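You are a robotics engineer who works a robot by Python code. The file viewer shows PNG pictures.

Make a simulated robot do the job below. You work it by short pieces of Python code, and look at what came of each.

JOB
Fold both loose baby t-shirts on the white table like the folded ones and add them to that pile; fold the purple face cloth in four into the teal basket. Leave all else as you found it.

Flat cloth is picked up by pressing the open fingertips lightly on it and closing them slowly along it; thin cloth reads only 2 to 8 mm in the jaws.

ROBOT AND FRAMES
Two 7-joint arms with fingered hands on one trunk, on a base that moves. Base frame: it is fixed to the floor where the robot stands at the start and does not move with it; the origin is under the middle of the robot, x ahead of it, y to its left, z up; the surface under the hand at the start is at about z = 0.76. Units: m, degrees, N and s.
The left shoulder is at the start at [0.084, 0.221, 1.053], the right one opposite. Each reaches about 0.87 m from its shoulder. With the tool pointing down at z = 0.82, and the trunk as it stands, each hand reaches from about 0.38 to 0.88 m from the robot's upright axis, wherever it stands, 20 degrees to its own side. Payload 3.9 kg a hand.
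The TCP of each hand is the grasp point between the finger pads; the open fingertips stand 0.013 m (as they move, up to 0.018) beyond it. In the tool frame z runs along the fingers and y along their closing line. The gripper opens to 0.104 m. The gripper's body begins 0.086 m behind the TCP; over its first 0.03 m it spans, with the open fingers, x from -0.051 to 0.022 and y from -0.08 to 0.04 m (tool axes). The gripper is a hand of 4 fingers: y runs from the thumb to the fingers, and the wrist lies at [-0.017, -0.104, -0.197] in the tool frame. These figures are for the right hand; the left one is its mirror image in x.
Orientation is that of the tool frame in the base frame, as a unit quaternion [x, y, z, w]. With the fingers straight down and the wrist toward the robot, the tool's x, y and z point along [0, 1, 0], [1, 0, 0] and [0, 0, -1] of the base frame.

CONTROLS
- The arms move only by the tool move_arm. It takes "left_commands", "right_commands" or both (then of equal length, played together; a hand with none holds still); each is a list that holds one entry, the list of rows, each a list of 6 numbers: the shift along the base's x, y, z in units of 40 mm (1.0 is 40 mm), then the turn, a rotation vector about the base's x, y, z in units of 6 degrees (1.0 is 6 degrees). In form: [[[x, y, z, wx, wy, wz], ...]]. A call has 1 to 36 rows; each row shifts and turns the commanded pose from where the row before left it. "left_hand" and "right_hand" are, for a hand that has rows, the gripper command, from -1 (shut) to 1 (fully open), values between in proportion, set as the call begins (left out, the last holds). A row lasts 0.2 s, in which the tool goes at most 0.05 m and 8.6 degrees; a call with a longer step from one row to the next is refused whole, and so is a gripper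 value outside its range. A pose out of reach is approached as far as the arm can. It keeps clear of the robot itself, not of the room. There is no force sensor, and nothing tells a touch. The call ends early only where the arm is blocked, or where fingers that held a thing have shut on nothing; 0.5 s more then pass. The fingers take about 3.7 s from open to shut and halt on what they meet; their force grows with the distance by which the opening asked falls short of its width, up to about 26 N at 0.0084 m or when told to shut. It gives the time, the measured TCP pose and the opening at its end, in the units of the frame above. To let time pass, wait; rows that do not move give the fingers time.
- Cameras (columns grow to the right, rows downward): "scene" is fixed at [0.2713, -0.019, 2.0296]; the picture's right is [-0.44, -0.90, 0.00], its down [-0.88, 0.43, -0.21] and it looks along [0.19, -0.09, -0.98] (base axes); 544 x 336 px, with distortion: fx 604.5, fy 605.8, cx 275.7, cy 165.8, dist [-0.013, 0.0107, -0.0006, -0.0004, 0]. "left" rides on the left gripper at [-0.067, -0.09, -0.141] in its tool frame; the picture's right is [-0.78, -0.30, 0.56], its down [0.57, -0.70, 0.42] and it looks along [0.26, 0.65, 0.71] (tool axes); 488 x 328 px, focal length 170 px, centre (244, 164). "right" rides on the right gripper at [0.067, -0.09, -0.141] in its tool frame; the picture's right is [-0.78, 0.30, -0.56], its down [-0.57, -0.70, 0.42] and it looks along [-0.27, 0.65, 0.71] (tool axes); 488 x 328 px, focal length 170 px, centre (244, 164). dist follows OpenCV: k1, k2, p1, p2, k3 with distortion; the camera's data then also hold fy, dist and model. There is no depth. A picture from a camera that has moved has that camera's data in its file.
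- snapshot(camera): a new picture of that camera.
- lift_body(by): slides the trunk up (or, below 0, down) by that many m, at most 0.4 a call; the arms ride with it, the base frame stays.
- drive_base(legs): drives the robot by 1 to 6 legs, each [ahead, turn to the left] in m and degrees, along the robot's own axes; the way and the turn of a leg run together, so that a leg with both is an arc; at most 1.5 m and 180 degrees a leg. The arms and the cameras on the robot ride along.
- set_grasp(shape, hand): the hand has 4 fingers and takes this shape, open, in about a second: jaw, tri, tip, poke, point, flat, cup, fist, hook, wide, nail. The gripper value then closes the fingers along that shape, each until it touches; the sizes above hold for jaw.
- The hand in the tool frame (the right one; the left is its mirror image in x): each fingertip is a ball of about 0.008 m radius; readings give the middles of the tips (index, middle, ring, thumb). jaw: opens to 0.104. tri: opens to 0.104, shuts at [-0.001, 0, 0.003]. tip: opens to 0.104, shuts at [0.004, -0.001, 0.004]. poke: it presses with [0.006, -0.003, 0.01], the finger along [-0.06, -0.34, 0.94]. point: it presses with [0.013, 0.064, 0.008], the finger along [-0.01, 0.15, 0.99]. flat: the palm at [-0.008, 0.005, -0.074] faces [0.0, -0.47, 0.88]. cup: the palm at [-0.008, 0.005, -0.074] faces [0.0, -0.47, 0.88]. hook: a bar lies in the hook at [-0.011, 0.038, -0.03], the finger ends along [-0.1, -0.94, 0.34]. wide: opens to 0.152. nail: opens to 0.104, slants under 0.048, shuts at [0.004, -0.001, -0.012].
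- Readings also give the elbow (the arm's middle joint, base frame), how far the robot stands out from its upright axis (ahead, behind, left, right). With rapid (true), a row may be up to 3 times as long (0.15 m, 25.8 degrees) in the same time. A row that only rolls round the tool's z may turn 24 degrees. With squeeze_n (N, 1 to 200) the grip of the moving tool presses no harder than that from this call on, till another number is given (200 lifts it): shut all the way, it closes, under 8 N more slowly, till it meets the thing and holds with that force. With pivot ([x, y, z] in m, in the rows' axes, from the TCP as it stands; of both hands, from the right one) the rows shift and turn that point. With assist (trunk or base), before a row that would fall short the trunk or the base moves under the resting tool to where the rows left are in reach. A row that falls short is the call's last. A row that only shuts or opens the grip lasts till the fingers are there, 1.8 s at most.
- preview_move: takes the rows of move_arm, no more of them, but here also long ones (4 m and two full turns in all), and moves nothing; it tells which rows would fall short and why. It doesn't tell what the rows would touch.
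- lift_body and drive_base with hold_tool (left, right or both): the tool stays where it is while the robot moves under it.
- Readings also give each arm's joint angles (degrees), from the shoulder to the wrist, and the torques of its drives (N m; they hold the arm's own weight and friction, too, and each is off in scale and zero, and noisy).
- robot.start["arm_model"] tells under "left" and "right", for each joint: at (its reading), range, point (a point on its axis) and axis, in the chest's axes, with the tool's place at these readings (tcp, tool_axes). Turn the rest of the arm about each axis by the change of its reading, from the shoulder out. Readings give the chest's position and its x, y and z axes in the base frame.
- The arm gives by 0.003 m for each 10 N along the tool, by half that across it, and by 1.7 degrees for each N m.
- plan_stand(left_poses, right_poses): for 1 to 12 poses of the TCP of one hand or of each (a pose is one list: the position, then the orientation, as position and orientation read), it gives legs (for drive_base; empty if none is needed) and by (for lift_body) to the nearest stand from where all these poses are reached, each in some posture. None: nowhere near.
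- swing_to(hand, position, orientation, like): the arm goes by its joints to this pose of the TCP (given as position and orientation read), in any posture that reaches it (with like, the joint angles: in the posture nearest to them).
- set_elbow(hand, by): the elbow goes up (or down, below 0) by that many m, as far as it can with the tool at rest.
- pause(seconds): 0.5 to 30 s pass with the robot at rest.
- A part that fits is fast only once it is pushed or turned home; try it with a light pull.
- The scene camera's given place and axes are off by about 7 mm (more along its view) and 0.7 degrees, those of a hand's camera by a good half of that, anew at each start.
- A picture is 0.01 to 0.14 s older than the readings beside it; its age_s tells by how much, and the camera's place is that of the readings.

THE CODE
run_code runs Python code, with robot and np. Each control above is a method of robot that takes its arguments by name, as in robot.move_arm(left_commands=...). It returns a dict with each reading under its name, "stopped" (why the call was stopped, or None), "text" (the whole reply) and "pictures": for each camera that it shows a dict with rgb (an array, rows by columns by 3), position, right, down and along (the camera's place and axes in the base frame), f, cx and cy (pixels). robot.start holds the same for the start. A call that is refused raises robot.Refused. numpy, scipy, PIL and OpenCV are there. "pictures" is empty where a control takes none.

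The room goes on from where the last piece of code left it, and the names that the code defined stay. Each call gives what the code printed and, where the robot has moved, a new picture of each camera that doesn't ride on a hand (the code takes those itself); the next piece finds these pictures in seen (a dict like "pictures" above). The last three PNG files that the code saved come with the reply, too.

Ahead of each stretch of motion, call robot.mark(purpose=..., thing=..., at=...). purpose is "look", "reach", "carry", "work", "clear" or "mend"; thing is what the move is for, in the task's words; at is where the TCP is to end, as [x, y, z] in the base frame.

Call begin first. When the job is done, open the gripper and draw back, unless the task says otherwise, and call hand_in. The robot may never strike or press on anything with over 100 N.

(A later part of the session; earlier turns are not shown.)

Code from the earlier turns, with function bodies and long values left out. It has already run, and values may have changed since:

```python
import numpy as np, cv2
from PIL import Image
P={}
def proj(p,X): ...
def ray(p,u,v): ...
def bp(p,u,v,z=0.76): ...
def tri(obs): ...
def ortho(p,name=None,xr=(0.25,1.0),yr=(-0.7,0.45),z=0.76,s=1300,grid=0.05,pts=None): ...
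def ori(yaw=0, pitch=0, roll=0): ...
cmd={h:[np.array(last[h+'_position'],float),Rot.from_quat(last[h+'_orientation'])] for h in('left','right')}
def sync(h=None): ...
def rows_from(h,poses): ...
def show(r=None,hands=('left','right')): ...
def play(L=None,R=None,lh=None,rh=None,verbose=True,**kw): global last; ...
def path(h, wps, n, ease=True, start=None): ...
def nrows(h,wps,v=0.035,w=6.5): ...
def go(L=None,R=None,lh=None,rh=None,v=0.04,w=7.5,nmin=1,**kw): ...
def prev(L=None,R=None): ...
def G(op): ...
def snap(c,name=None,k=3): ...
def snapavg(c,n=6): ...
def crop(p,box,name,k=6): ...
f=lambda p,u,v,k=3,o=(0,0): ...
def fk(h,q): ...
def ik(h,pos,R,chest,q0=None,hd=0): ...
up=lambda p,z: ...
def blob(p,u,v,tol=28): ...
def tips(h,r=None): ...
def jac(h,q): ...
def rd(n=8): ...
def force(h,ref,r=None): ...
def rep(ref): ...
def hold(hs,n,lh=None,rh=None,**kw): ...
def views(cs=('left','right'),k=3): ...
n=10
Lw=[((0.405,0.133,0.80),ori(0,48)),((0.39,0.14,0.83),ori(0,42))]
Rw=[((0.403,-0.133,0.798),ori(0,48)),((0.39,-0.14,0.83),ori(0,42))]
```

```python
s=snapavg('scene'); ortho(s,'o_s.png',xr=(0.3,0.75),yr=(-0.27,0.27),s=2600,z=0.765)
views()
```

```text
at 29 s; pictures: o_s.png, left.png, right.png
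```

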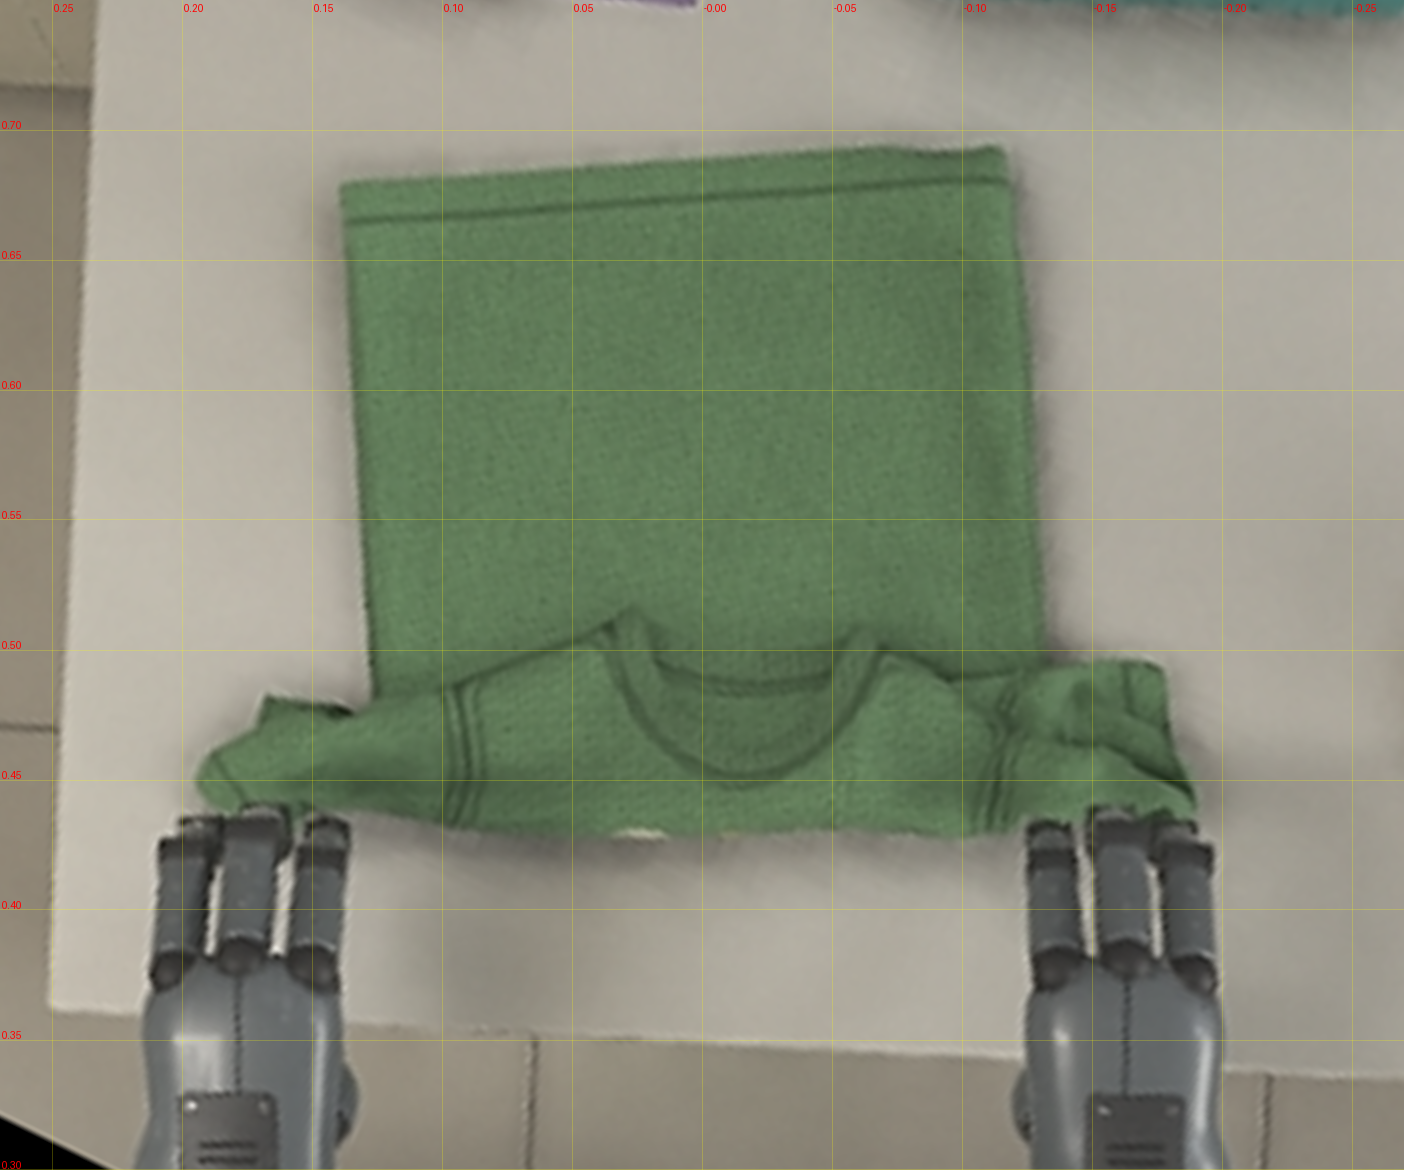

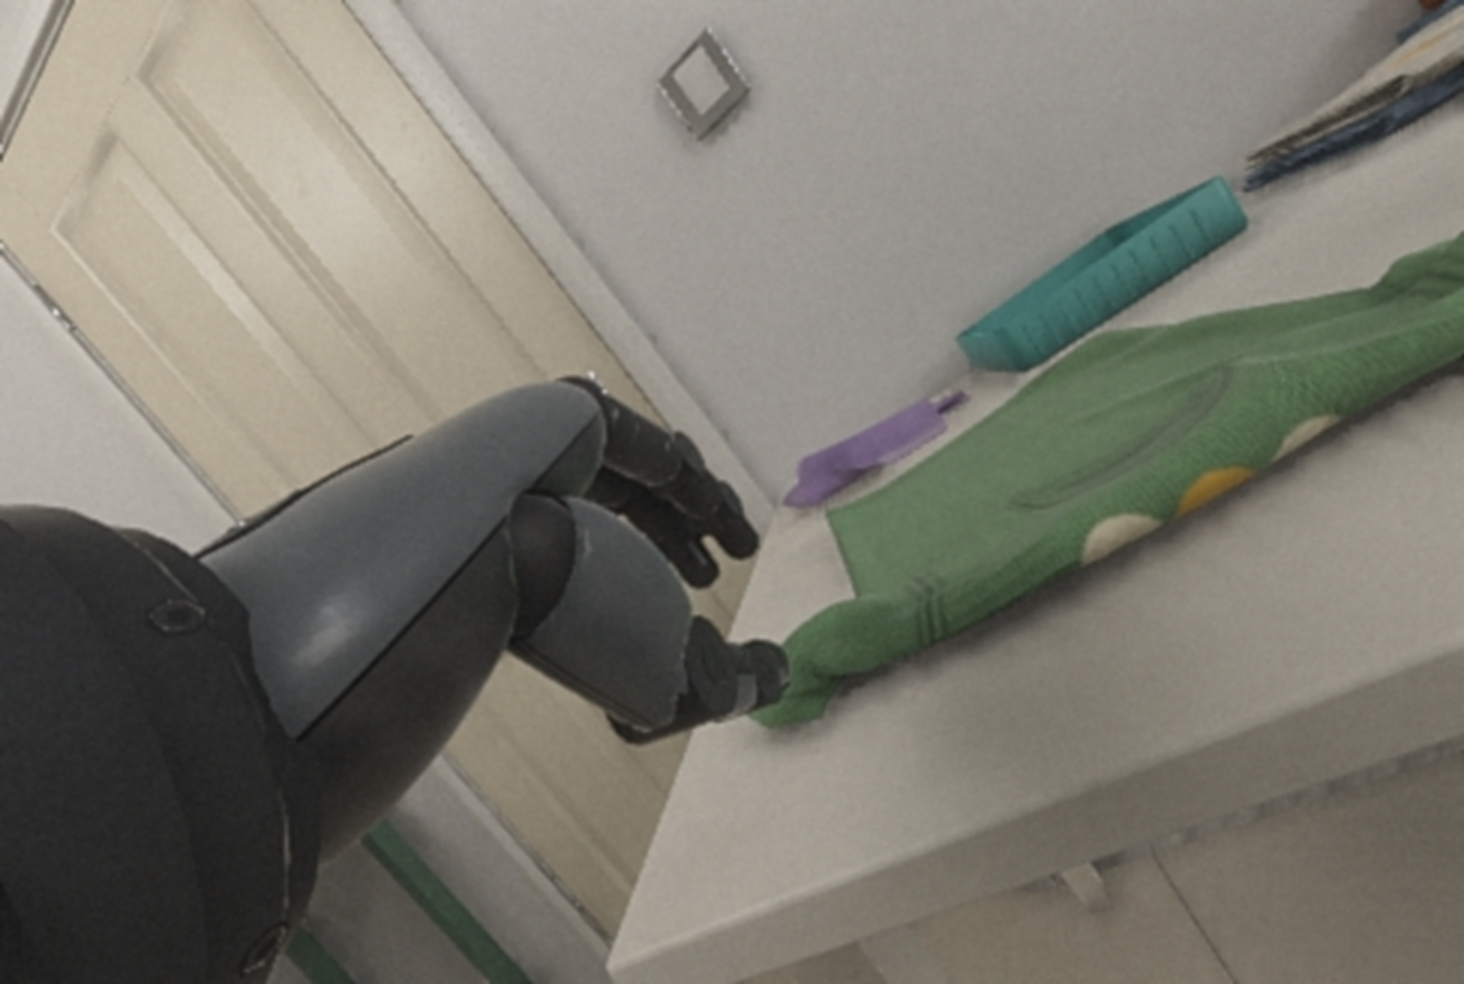

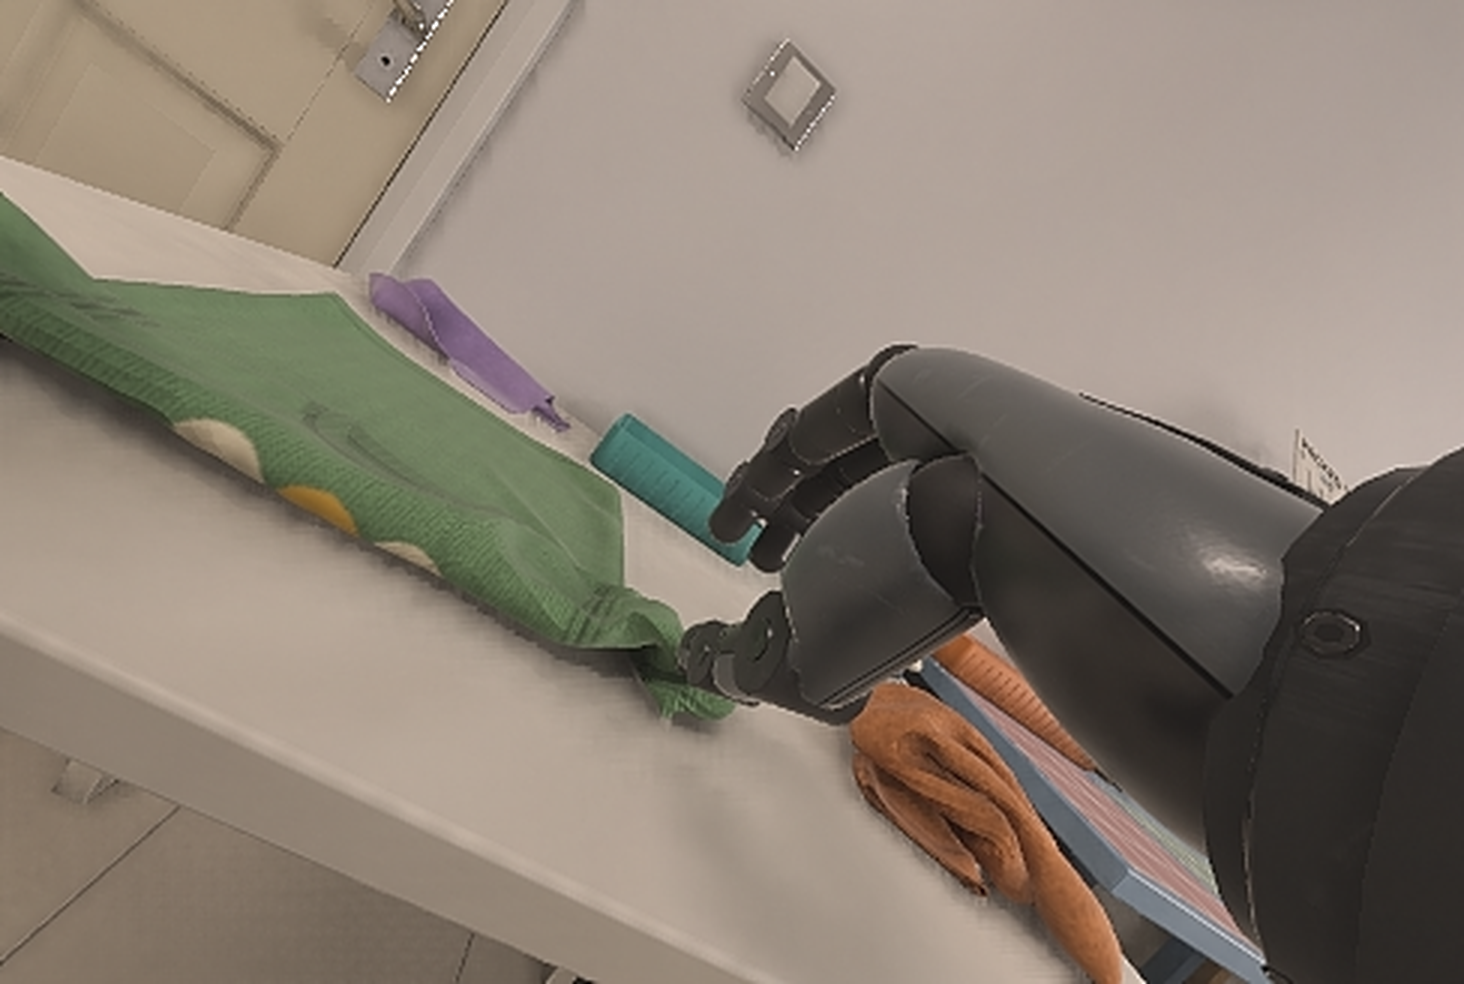

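```python
gL=np.array([0.648,0.119,0]); gR=np.array([0.660,-0.099,0])
robot.mark(purpose='mend',thing='green t-shirt (collar folded back; take the hem corners)',at=list(up(gL,0.772)))
go(L=[((0.50,0.135,0.865),ori(2,20)),((0.62,0.121,0.83),ori(3,2)),(up(gL,0.795),ori(3))],R=[((0.50,-0.13,0.865),ori(2,20)),((0.63,-0.102,0.83),ori(3,2)),(up(gR,0.795),ori(3))],lh=G(0.038),rh=G(0.038))
def handortho(h,half=0.09,z=0.76,s=4500,c=None):
    p=snapavg(h,3); c=cmd[h][0] if c is None else c
    return ortho(p,None,xr=(c[0]-half,c[0]+half),yr=(c[1]-half,c[1]+half),s=s,z=z,pts=tips(h),grid=0.02)
def both(name='pre.png',**k):
    a=handortho('left',**k);b=handortho('right',**k); im=Image.new('RGB',(a.width+b.width+10,a.height)); im.paste(a,(0,0)); im.paste(b,(a.width+10,0)); im.save(name)
both()
```

```text
t 31.8 stopped None
  left [0.6471 0.1188 0.7959] err mm [-0.9 -0.2  0.9] deg [ 0. -0. -0.] open 0.0371 q [39.2, 36.7, -51.5, 93.6, 21.3, -70.2, 61.2] tq [14.86, 4.51, 6.98, 3.61, -1.38, 0.47, -0.01] elb [0.2739, 0.3542, 0.9772]
  right [ 0.6594 -0.0989  0.7952] err mm [-0.6  0.1  0.2] deg [-0.1 -0.1  0.2] open 0.0373 q [45.5, 38.5, -58.3, 90.7, 27.0, -64.1, 59.8] tq [17.18, 4.09, 12.41, 4.73, -1.75, 0.54, 0.0] elb [0.2941, -0.353, 1.0008]
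at 32 s; pictures: scene, pre.png
```

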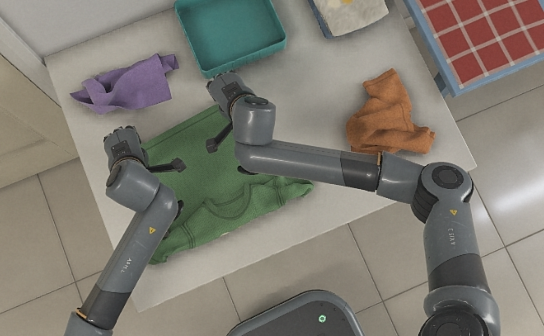

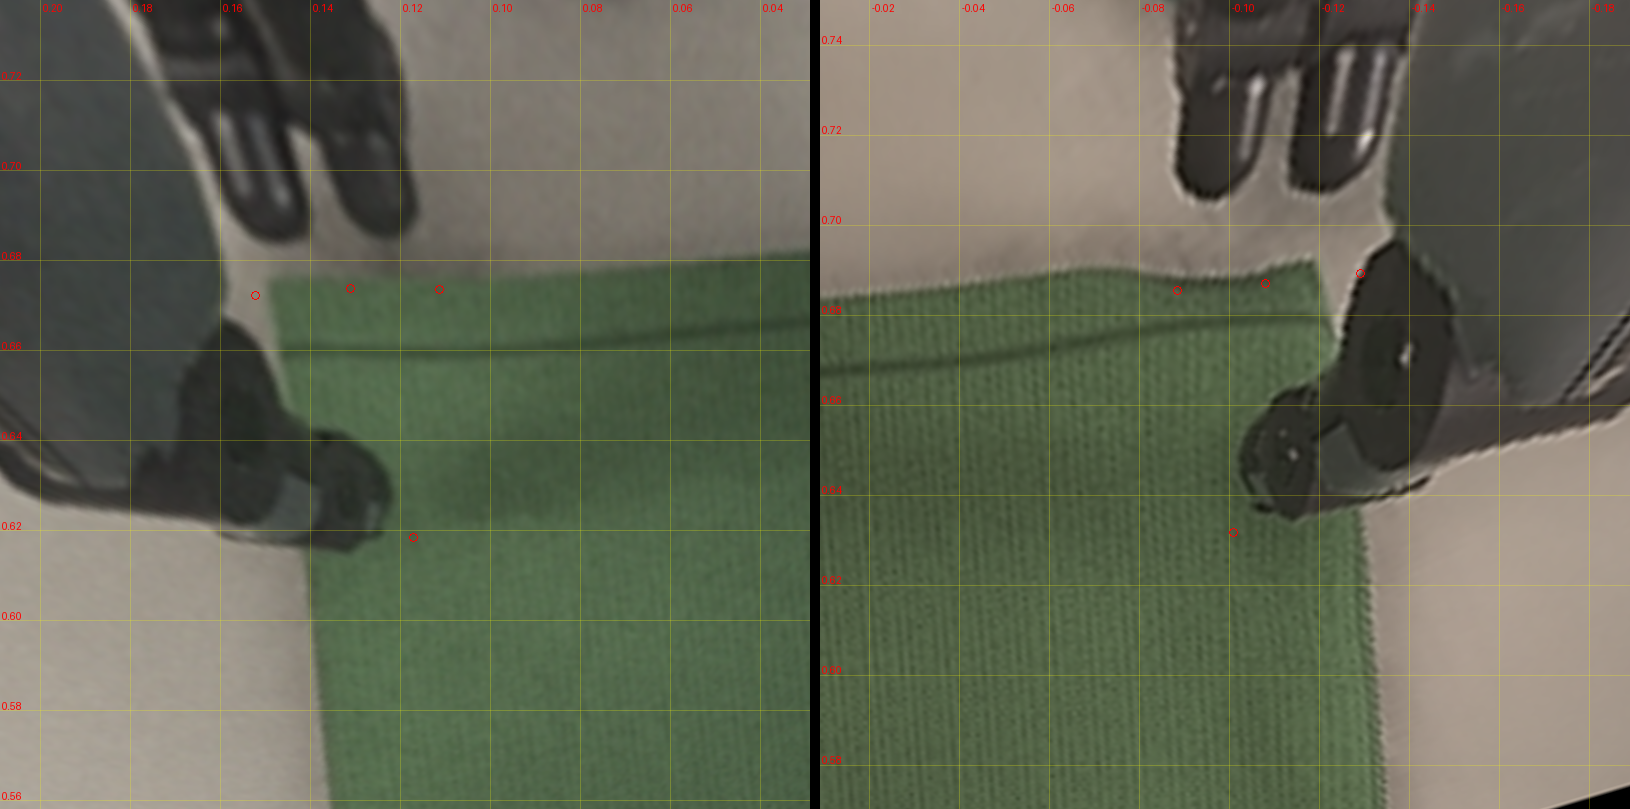

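```python
ZL,ZR=0.7700,0.7678
gL=np.array([0.644,0.122,0]); gR=np.array([0.655,-0.101,0])
go(L=[(up(gL,ZL),ori(3))],R=[(up(gR,ZR),ori(3))],v=0.01)
hold('lr',1,-1,-1)
go(L=[((0.635,0.117,0.87),ori(2))],R=[((0.642,-0.106,0.868),ori(2))],v=0.022)
views()
```

```text
t 33.1 stopped None
  left [0.6438 0.1218 0.7721] err mm [-0.2 -0.2  2.1] deg [ 0.  -0.2 -0. ] open 0.0374 q [37.4, 36.2, -52.5, 91.8, 19.2, -67.3, 61.9] tq [13.35, 3.41, 5.55, 2.88, -0.84, 0.06, -0.13] elb [0.267, 0.353, 0.9701]
  right [ 0.6545 -0.1005  0.77  ] err mm [-0.5  0.5  2.2] deg [-0.1 -0.2  0.2] open 0.0374 q [44.2, 38.1, -60.5, 89.1, 25.1, -61.2, 61.5] tq [15.84, 3.93, 10.18, 3.66, -1.09, 0.31, -0.05] elb [0.289, -0.353, 0.9952]
t 35.4 stopped None
  left [0.6434 0.1211 0.7731] err mm [-0.6 -0.9  3.1] deg [ 0.  -0.2 -0. ] open 0.0 q [37.4, 36.2, -52.5, 91.9, 19.3, -67.4, 61.9] tq [12.8, 4.44, 5.79, 2.72, -1.01, 0.03, -0.1] elb [0.2678, 0.353, 0.9701]
  right [ 0.6542 -0.1004  0.7706] err mm [-0.8  0.6  2.8] deg [-0.2 -0.3  0.2] open 0.0 q [44.2, 38.1, -60.4, 89.2, 25.0, -61.2, 61.6] tq [14.96, 4.18, 9.92, 3.84, -1.28, 0.28, 0.01] elb [0.289, -0.353, 0.9939]
t 37.1 stopped None
  left [0.6342 0.1169 0.8707] err mm [-0.8 -0.1  0.7] deg [-0.1 -0.1  0.1] open 0.0 q [41.7, 40.4, -46.9, 103.5, 26.7, -79.4, 59.5] tq [15.49, 3.91, 7.15, 2.72, -1.34, 0.33, -0.11] elb [0.2809, 0.3678, 0.9971]
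  right [ 0.6417 -0.1055  0.8689] err mm [-0.3  0.5  0.9] deg [-0.1 -0.2  0.1] open 0.0 q [47.7, 44.5, -54.3, 102.4, 32.2, -73.5, 60.9] tq [17.48, 4.18, 12.98, 3.68, -1.73, 0.4, -0.03] elb [0.2951, -0.377, 1.027]
at 37 s; pictures: scene, left.png, right.png
```

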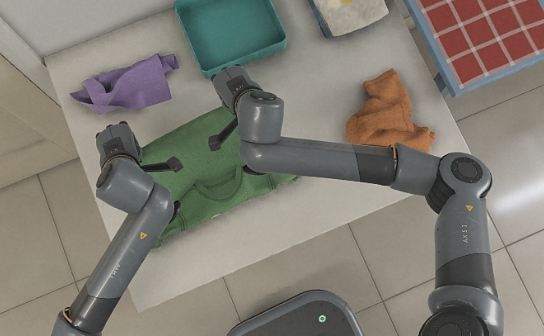

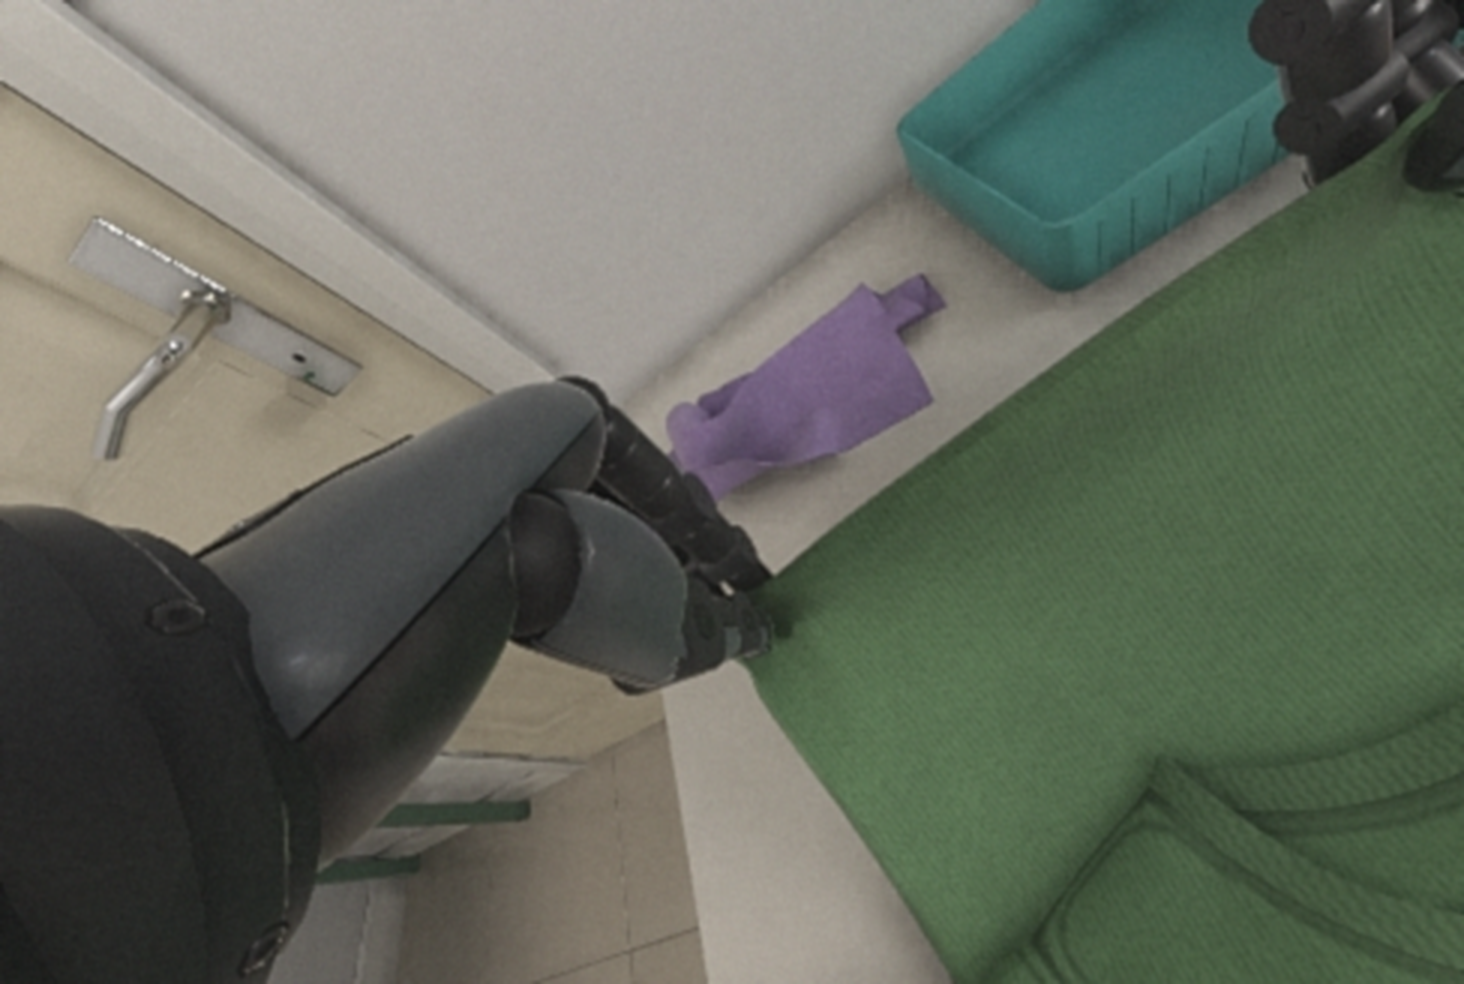

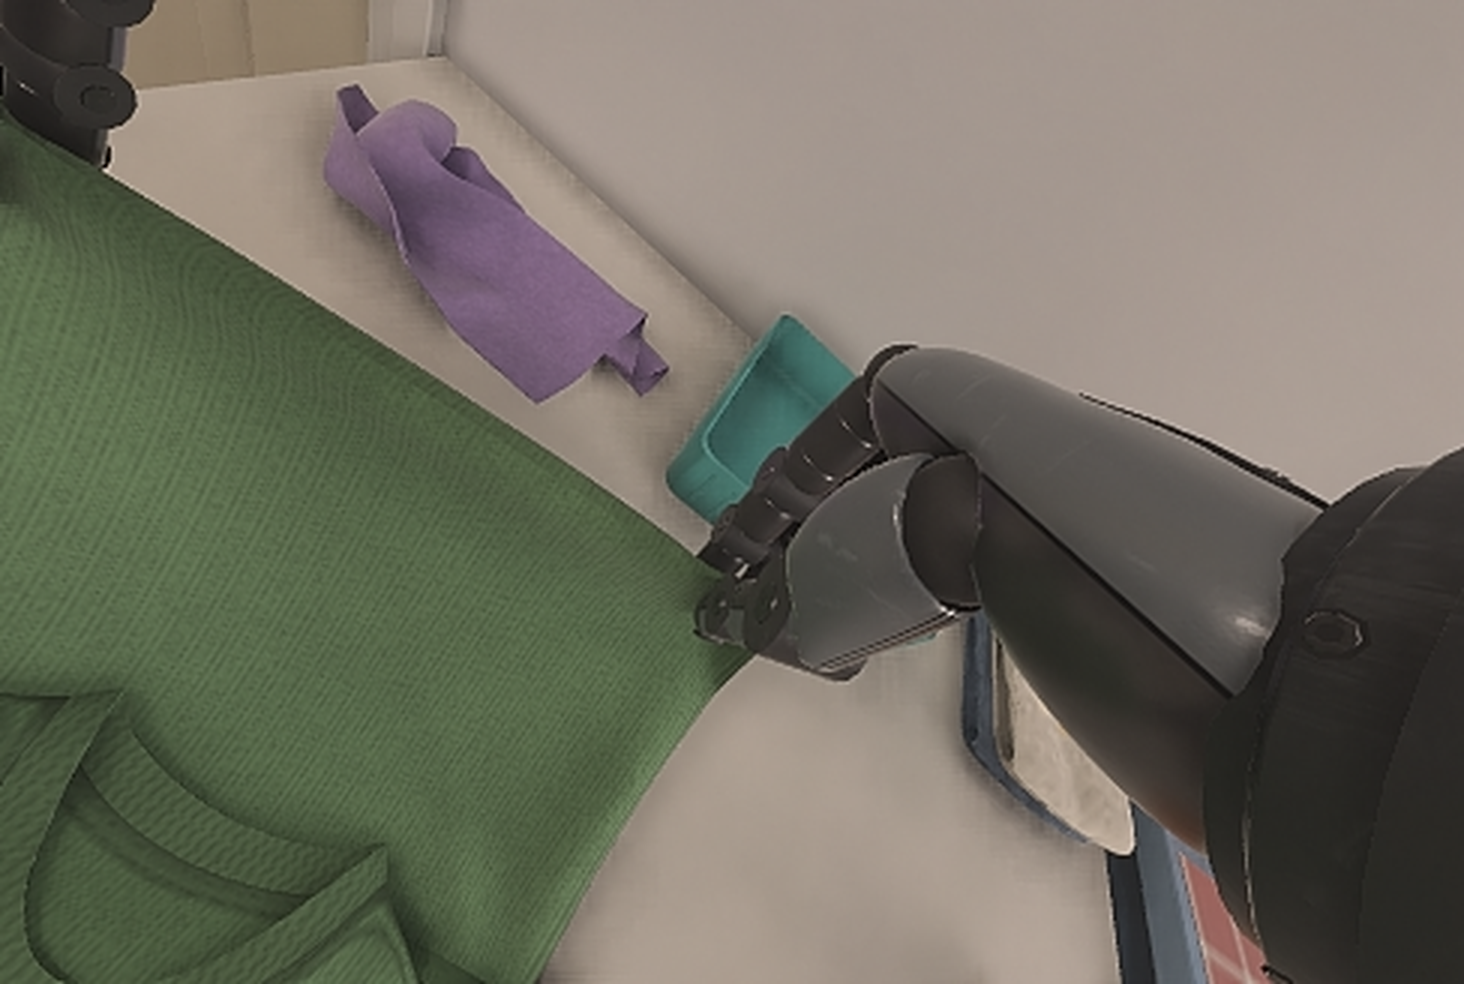

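```python
Lw=[((0.57,0.113,0.99),ori(0,3)),((0.49,0.112,1.125),ori(0,10))]
Rw=[((0.57,-0.111,0.988),ori(0,3)),((0.49,-0.112,1.123),ori(0,10))]
r=prev(path('left',Lw,14),path('right',Rw,14))
if 'every row is in reach' in r['text']:
    play(path('left',Lw,14),path('right',Rw,14)); views()
```

```text
every row is in reach
left fingertips at the last pose, as now bent (base frame): [[0.497, 0.105, 1.122], [0.495, 0.123, 1.122], [0.49, 0.141, 1.125], [0.481, 0.113, 1.12]]
right fingertips at the last pose, as now bent (base frame): [[0.495, -0.105, 1.12], [0.495, -0.123, 1.12], [0.49, -0.141, 1.123], [0.48, -0.112, 1.118]]
t 40.5 stopped None
  left [0.4899 0.1118 1.1249] err mm [-0.1 -0.2 -0.1] deg [0.2 0.3 0.1] open 0.0 q [58.7, 59.5, -31.7, 141.1, 53.7, -106.5, 74.0] tq [12.11, 5.4, 6.15, -1.96, -1.37, 0.14, -0.08] elb [0.292, 0.423, 1.1208]
  right [ 0.489  -0.1111  1.1238] err mm [-1.   0.9  0.8] deg [ 0.  -0.1  0. ] open 0.0 q [58.5, 60.3, -32.0, 141.7, 53.6, -105.7, 74.5] tq [12.47, 4.87, 10.0, -1.31, -2.07, 0.32, -0.01] elb [0.2899, -0.426, 1.1219]
at 42 s; pictures: scene, left.png, right.png
```

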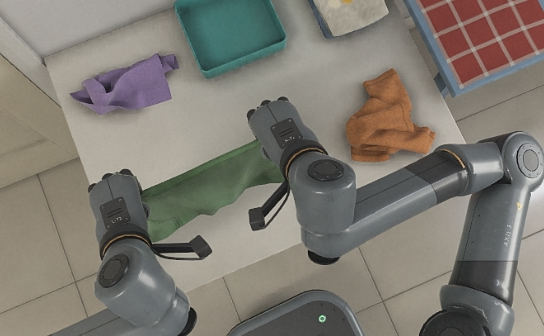

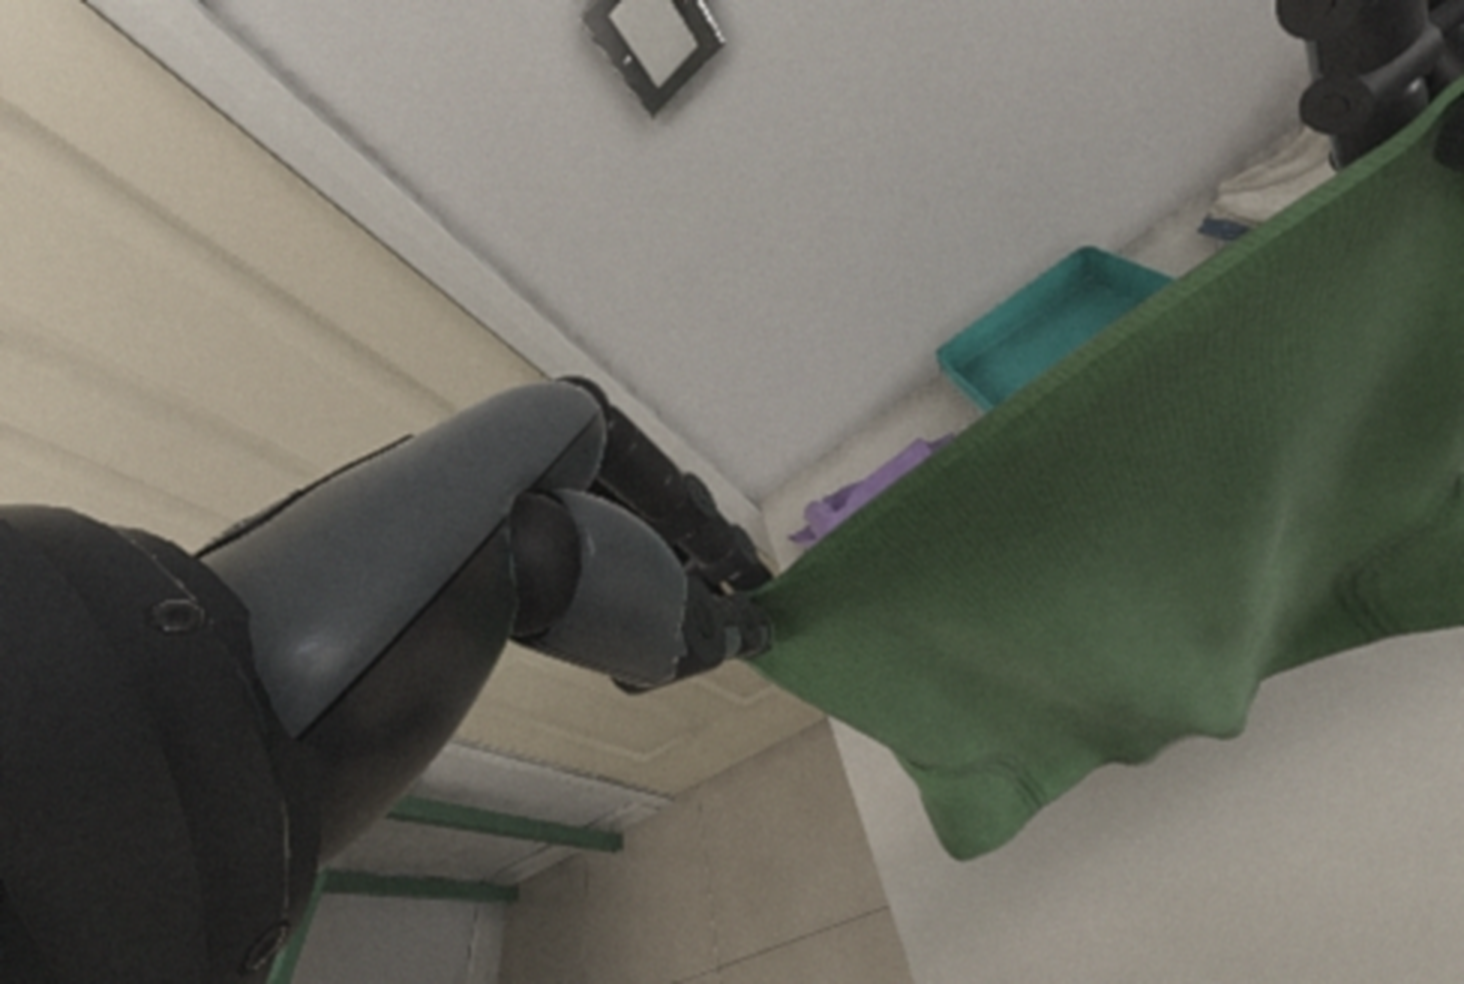

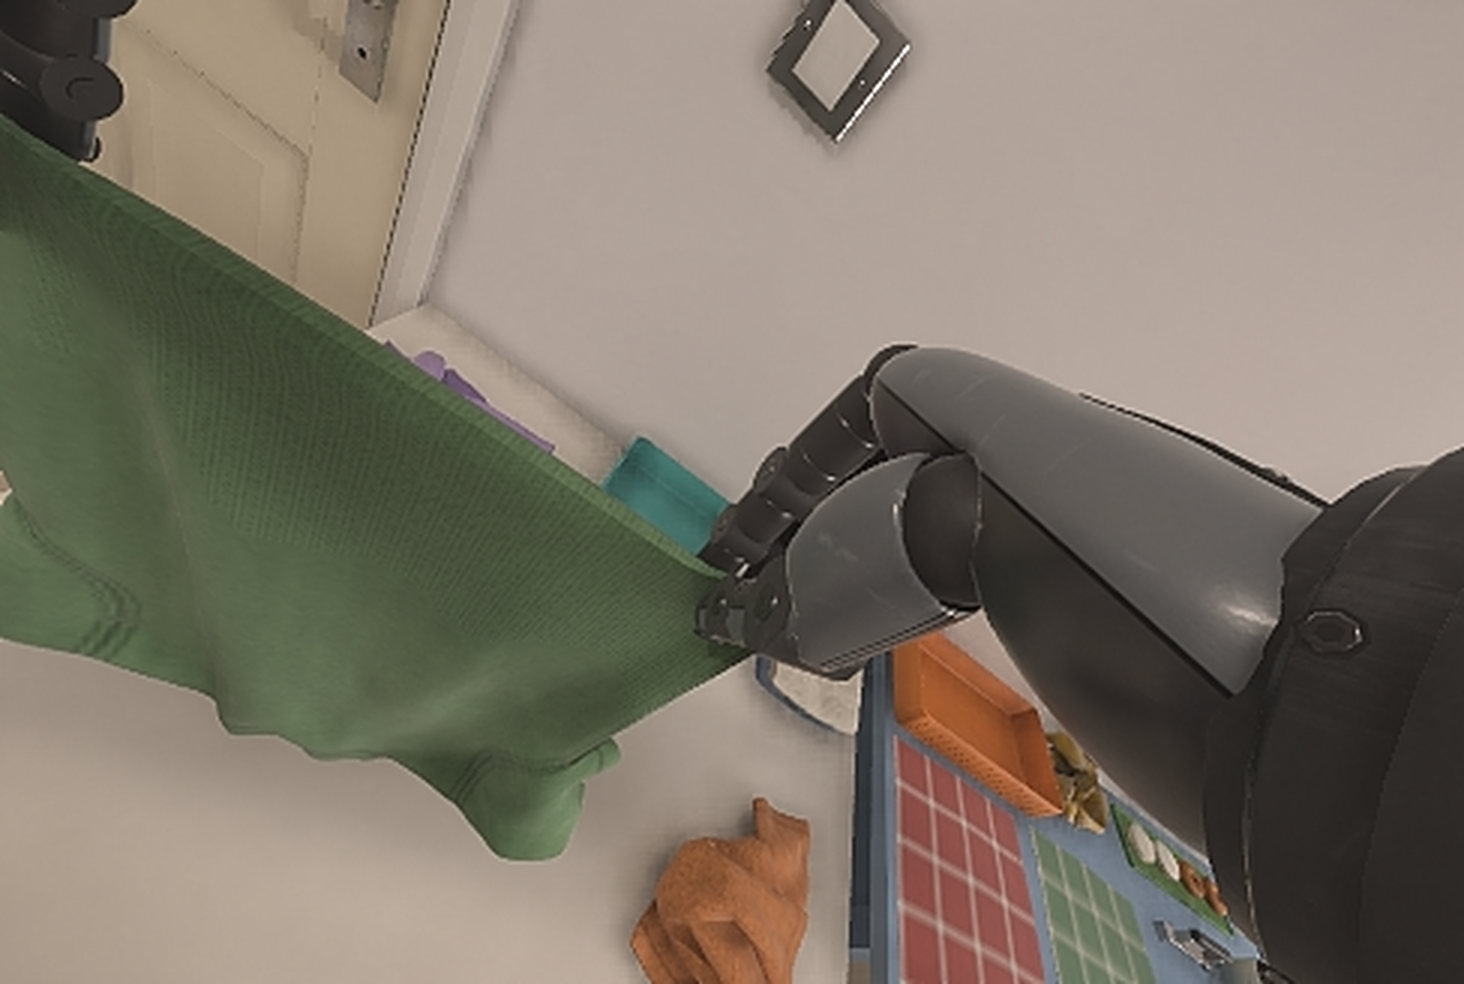

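```python
a,b=P['left'],P['right']; s=snapavg('scene'); crop(s,(120,120,320,270),'z1.png',7)
print(tri([f(a,1235,736),f(b,312,757)])); print(tri([f(a,1140,765),f(b,232,733)]));print(tri([f(a,1235,736),f(b,232,733)]))
print(tri([f(a,1040,808),f(b,85,655)])); print(tri([f(a,1378,637),f(b,452,803)]))
```

```text
(array([ 0.45819733, -0.02014221,  0.83521155]), [array([-1.3, -1.6]), array([-1.3,  1.4])])
(array([0.46755978, 0.02857082, 0.78897495]), [array([0.9, 1.1]), array([ 1.1, -1.2])])
(array([4.30808670e-01, 4.59999297e-04, 9.66348648e-01]), [array([0.2, 0.2]), array([ 0.2, -0.3])])
(array([0.45454729, 0.08972596, 0.8679629 ]), [array([-0.2, -0.3]), array([-0.3,  0.2])])
(array([ 0.46738611, -0.10420096,  0.84325343]), [array([0.8, 0.7]), array([ 0.4, -0.7])])
at 42 s; pictures: z1.png
```

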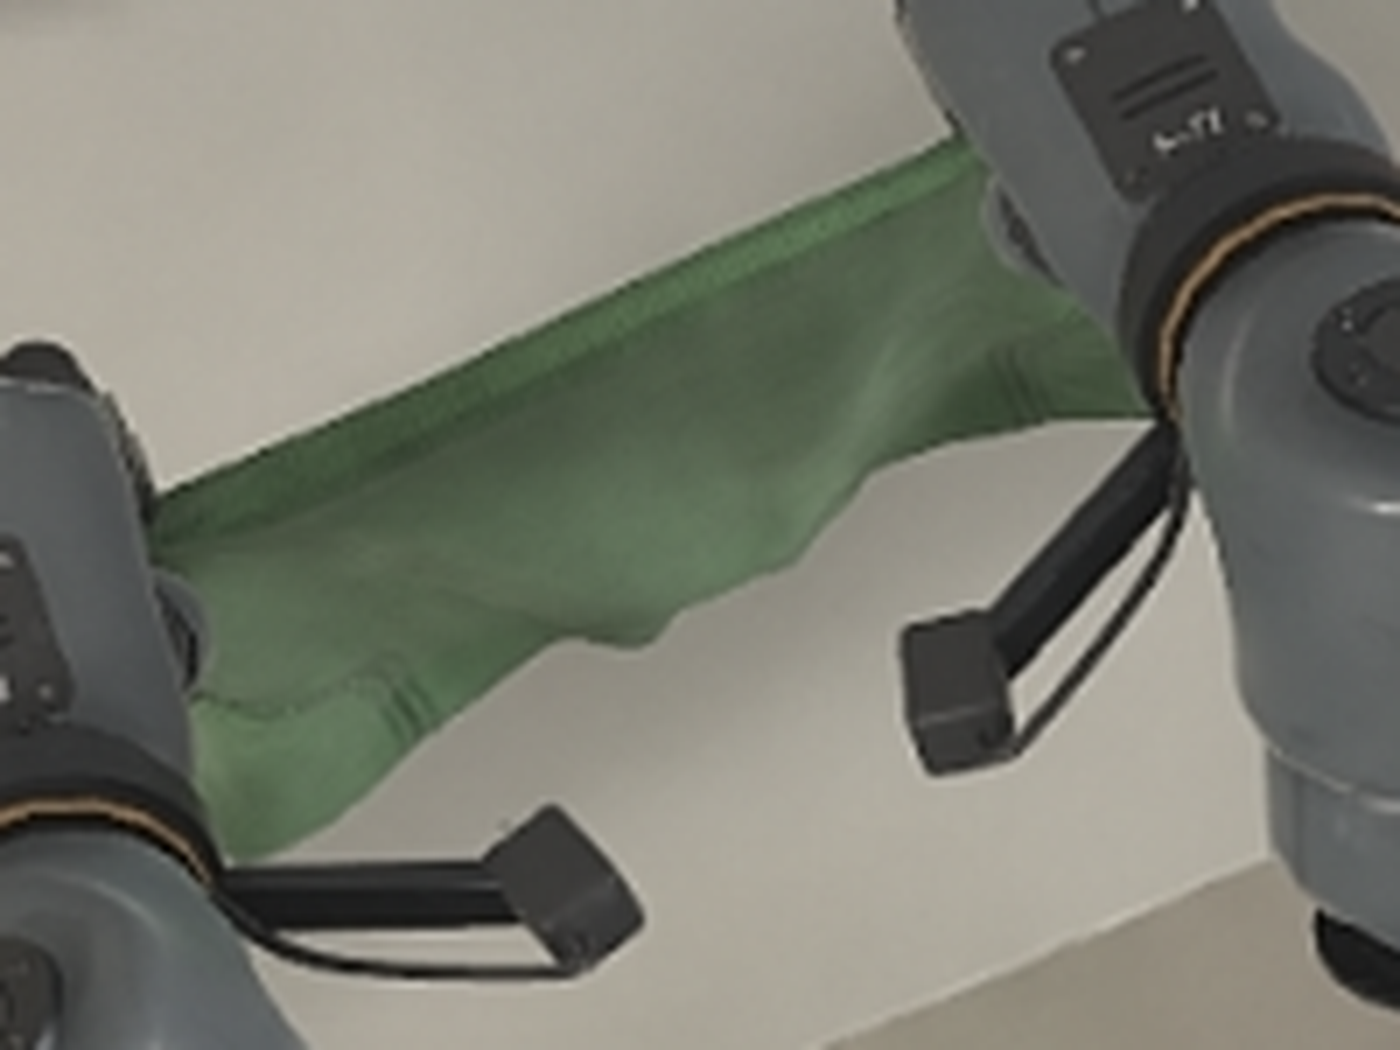

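```python
robot.mark(purpose='work',thing='green t-shirt (lay it flat, print down)',at=[0.69,0.112,0.785])
last=robot.drive_base(legs=[[-0.14,0]]); sync(); show(); print(last['robot x, y, heading'],last['chest position'])
W=[(0.365,1.07,5),(0.425,1.048,5),(0.52,0.985,8)]
Lw=[((x,0.112,z),ori(0,p)) for x,z,p in W]; Rw=[((x,-0.112,z-0.002),ori(0,p)) for x,z,p in W]
W2=[(0.61,0.89,15),(0.67,0.81,22),(0.688,0.785,25)]
Lw2=[((x,0.112,z),ori(0,p)) for x,z,p in W2]; Rw2=[((x,-0.112,z-0.002),ori(0,p)) for x,z,p in W2]
r=prev(path('left',Lw+Lw2,28),path('right',Rw+Rw2,28))
```

```text
t 44.0 stopped None
  left [0.3539 0.1112 1.1249] err mm [0. 0. 0.] deg [0. 0. 0.] open 0.0 q [58.3, 59.6, -31.6, 141.4, 53.2, -106.3, 74.1] tq [11.83, 4.9, 6.17, -1.96, -1.37, 0.09, -0.09] elb [0.1549, 0.4241, 1.1199]
  right [ 0.3527 -0.1123  1.1233] err mm [0. 0. 0.] deg [0. 0. 0.] open 0.0 q [58.4, 60.3, -31.9, 141.7, 53.6, -105.7, 74.4] tq [12.5, 5.12, 10.87, -1.36, -1.84, 0.27, -0.03] elb [0.152, -0.4259, 1.122]
[-0.1392, -0.0001, -0.1] [-0.1363, 0.0002, 1.148]
every row is in reach
left fingertips at the last pose, as now bent (base frame): [[0.695, 0.105, 0.783], [0.694, 0.123, 0.784], [0.687, 0.141, 0.785], [0.68, 0.113, 0.777]]
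right fingertips at the last pose, as now bent (base frame): [[0.694, -0.105, 0.781], [0.694, -0.123, 0.781], [0.688, -0.141, 0.783], [0.68, -0.112, 0.776]]
at 44 s; pictures: scene
```

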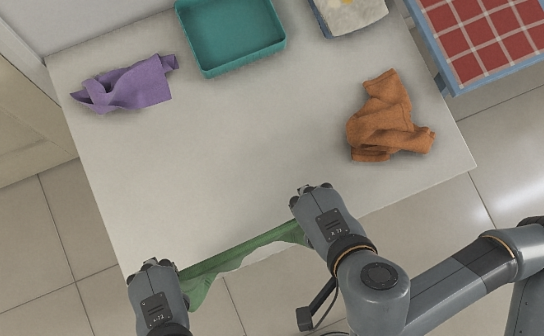

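```python
go(L=Lw,R=Rw,v=0.022); views(); crop(snapavg('scene'),(110,120,350,320),'z1.png',6)
```

```text
t 51.2 stopped None
  left [0.5199 0.1119 0.9853] err mm [-0.1 -0.1  0.3] deg [-0.   0.2  0.1] open 0.0 q [55.6, 49.7, -50.1, 108.5, 35.3, -79.3, 63.2] tq [16.34, 5.1, 8.53, 0.87, -1.34, 0.42, -0.15] elb [0.1728, 0.388, 1.0732]
  right [ 0.5196 -0.1119  0.9835] err mm [-0.4  0.1  0.5] deg [-0.2  0.2 -0.1] open 0.0 q [55.8, 49.5, -50.6, 108.3, 35.2, -79.2, 63.4] tq [17.26, 5.46, 13.44, 2.77, -2.11, 0.55, 0.04] elb [0.1721, -0.388, 1.073]
at 52 s; pictures: scene, left.png, right.png, z1.png
```

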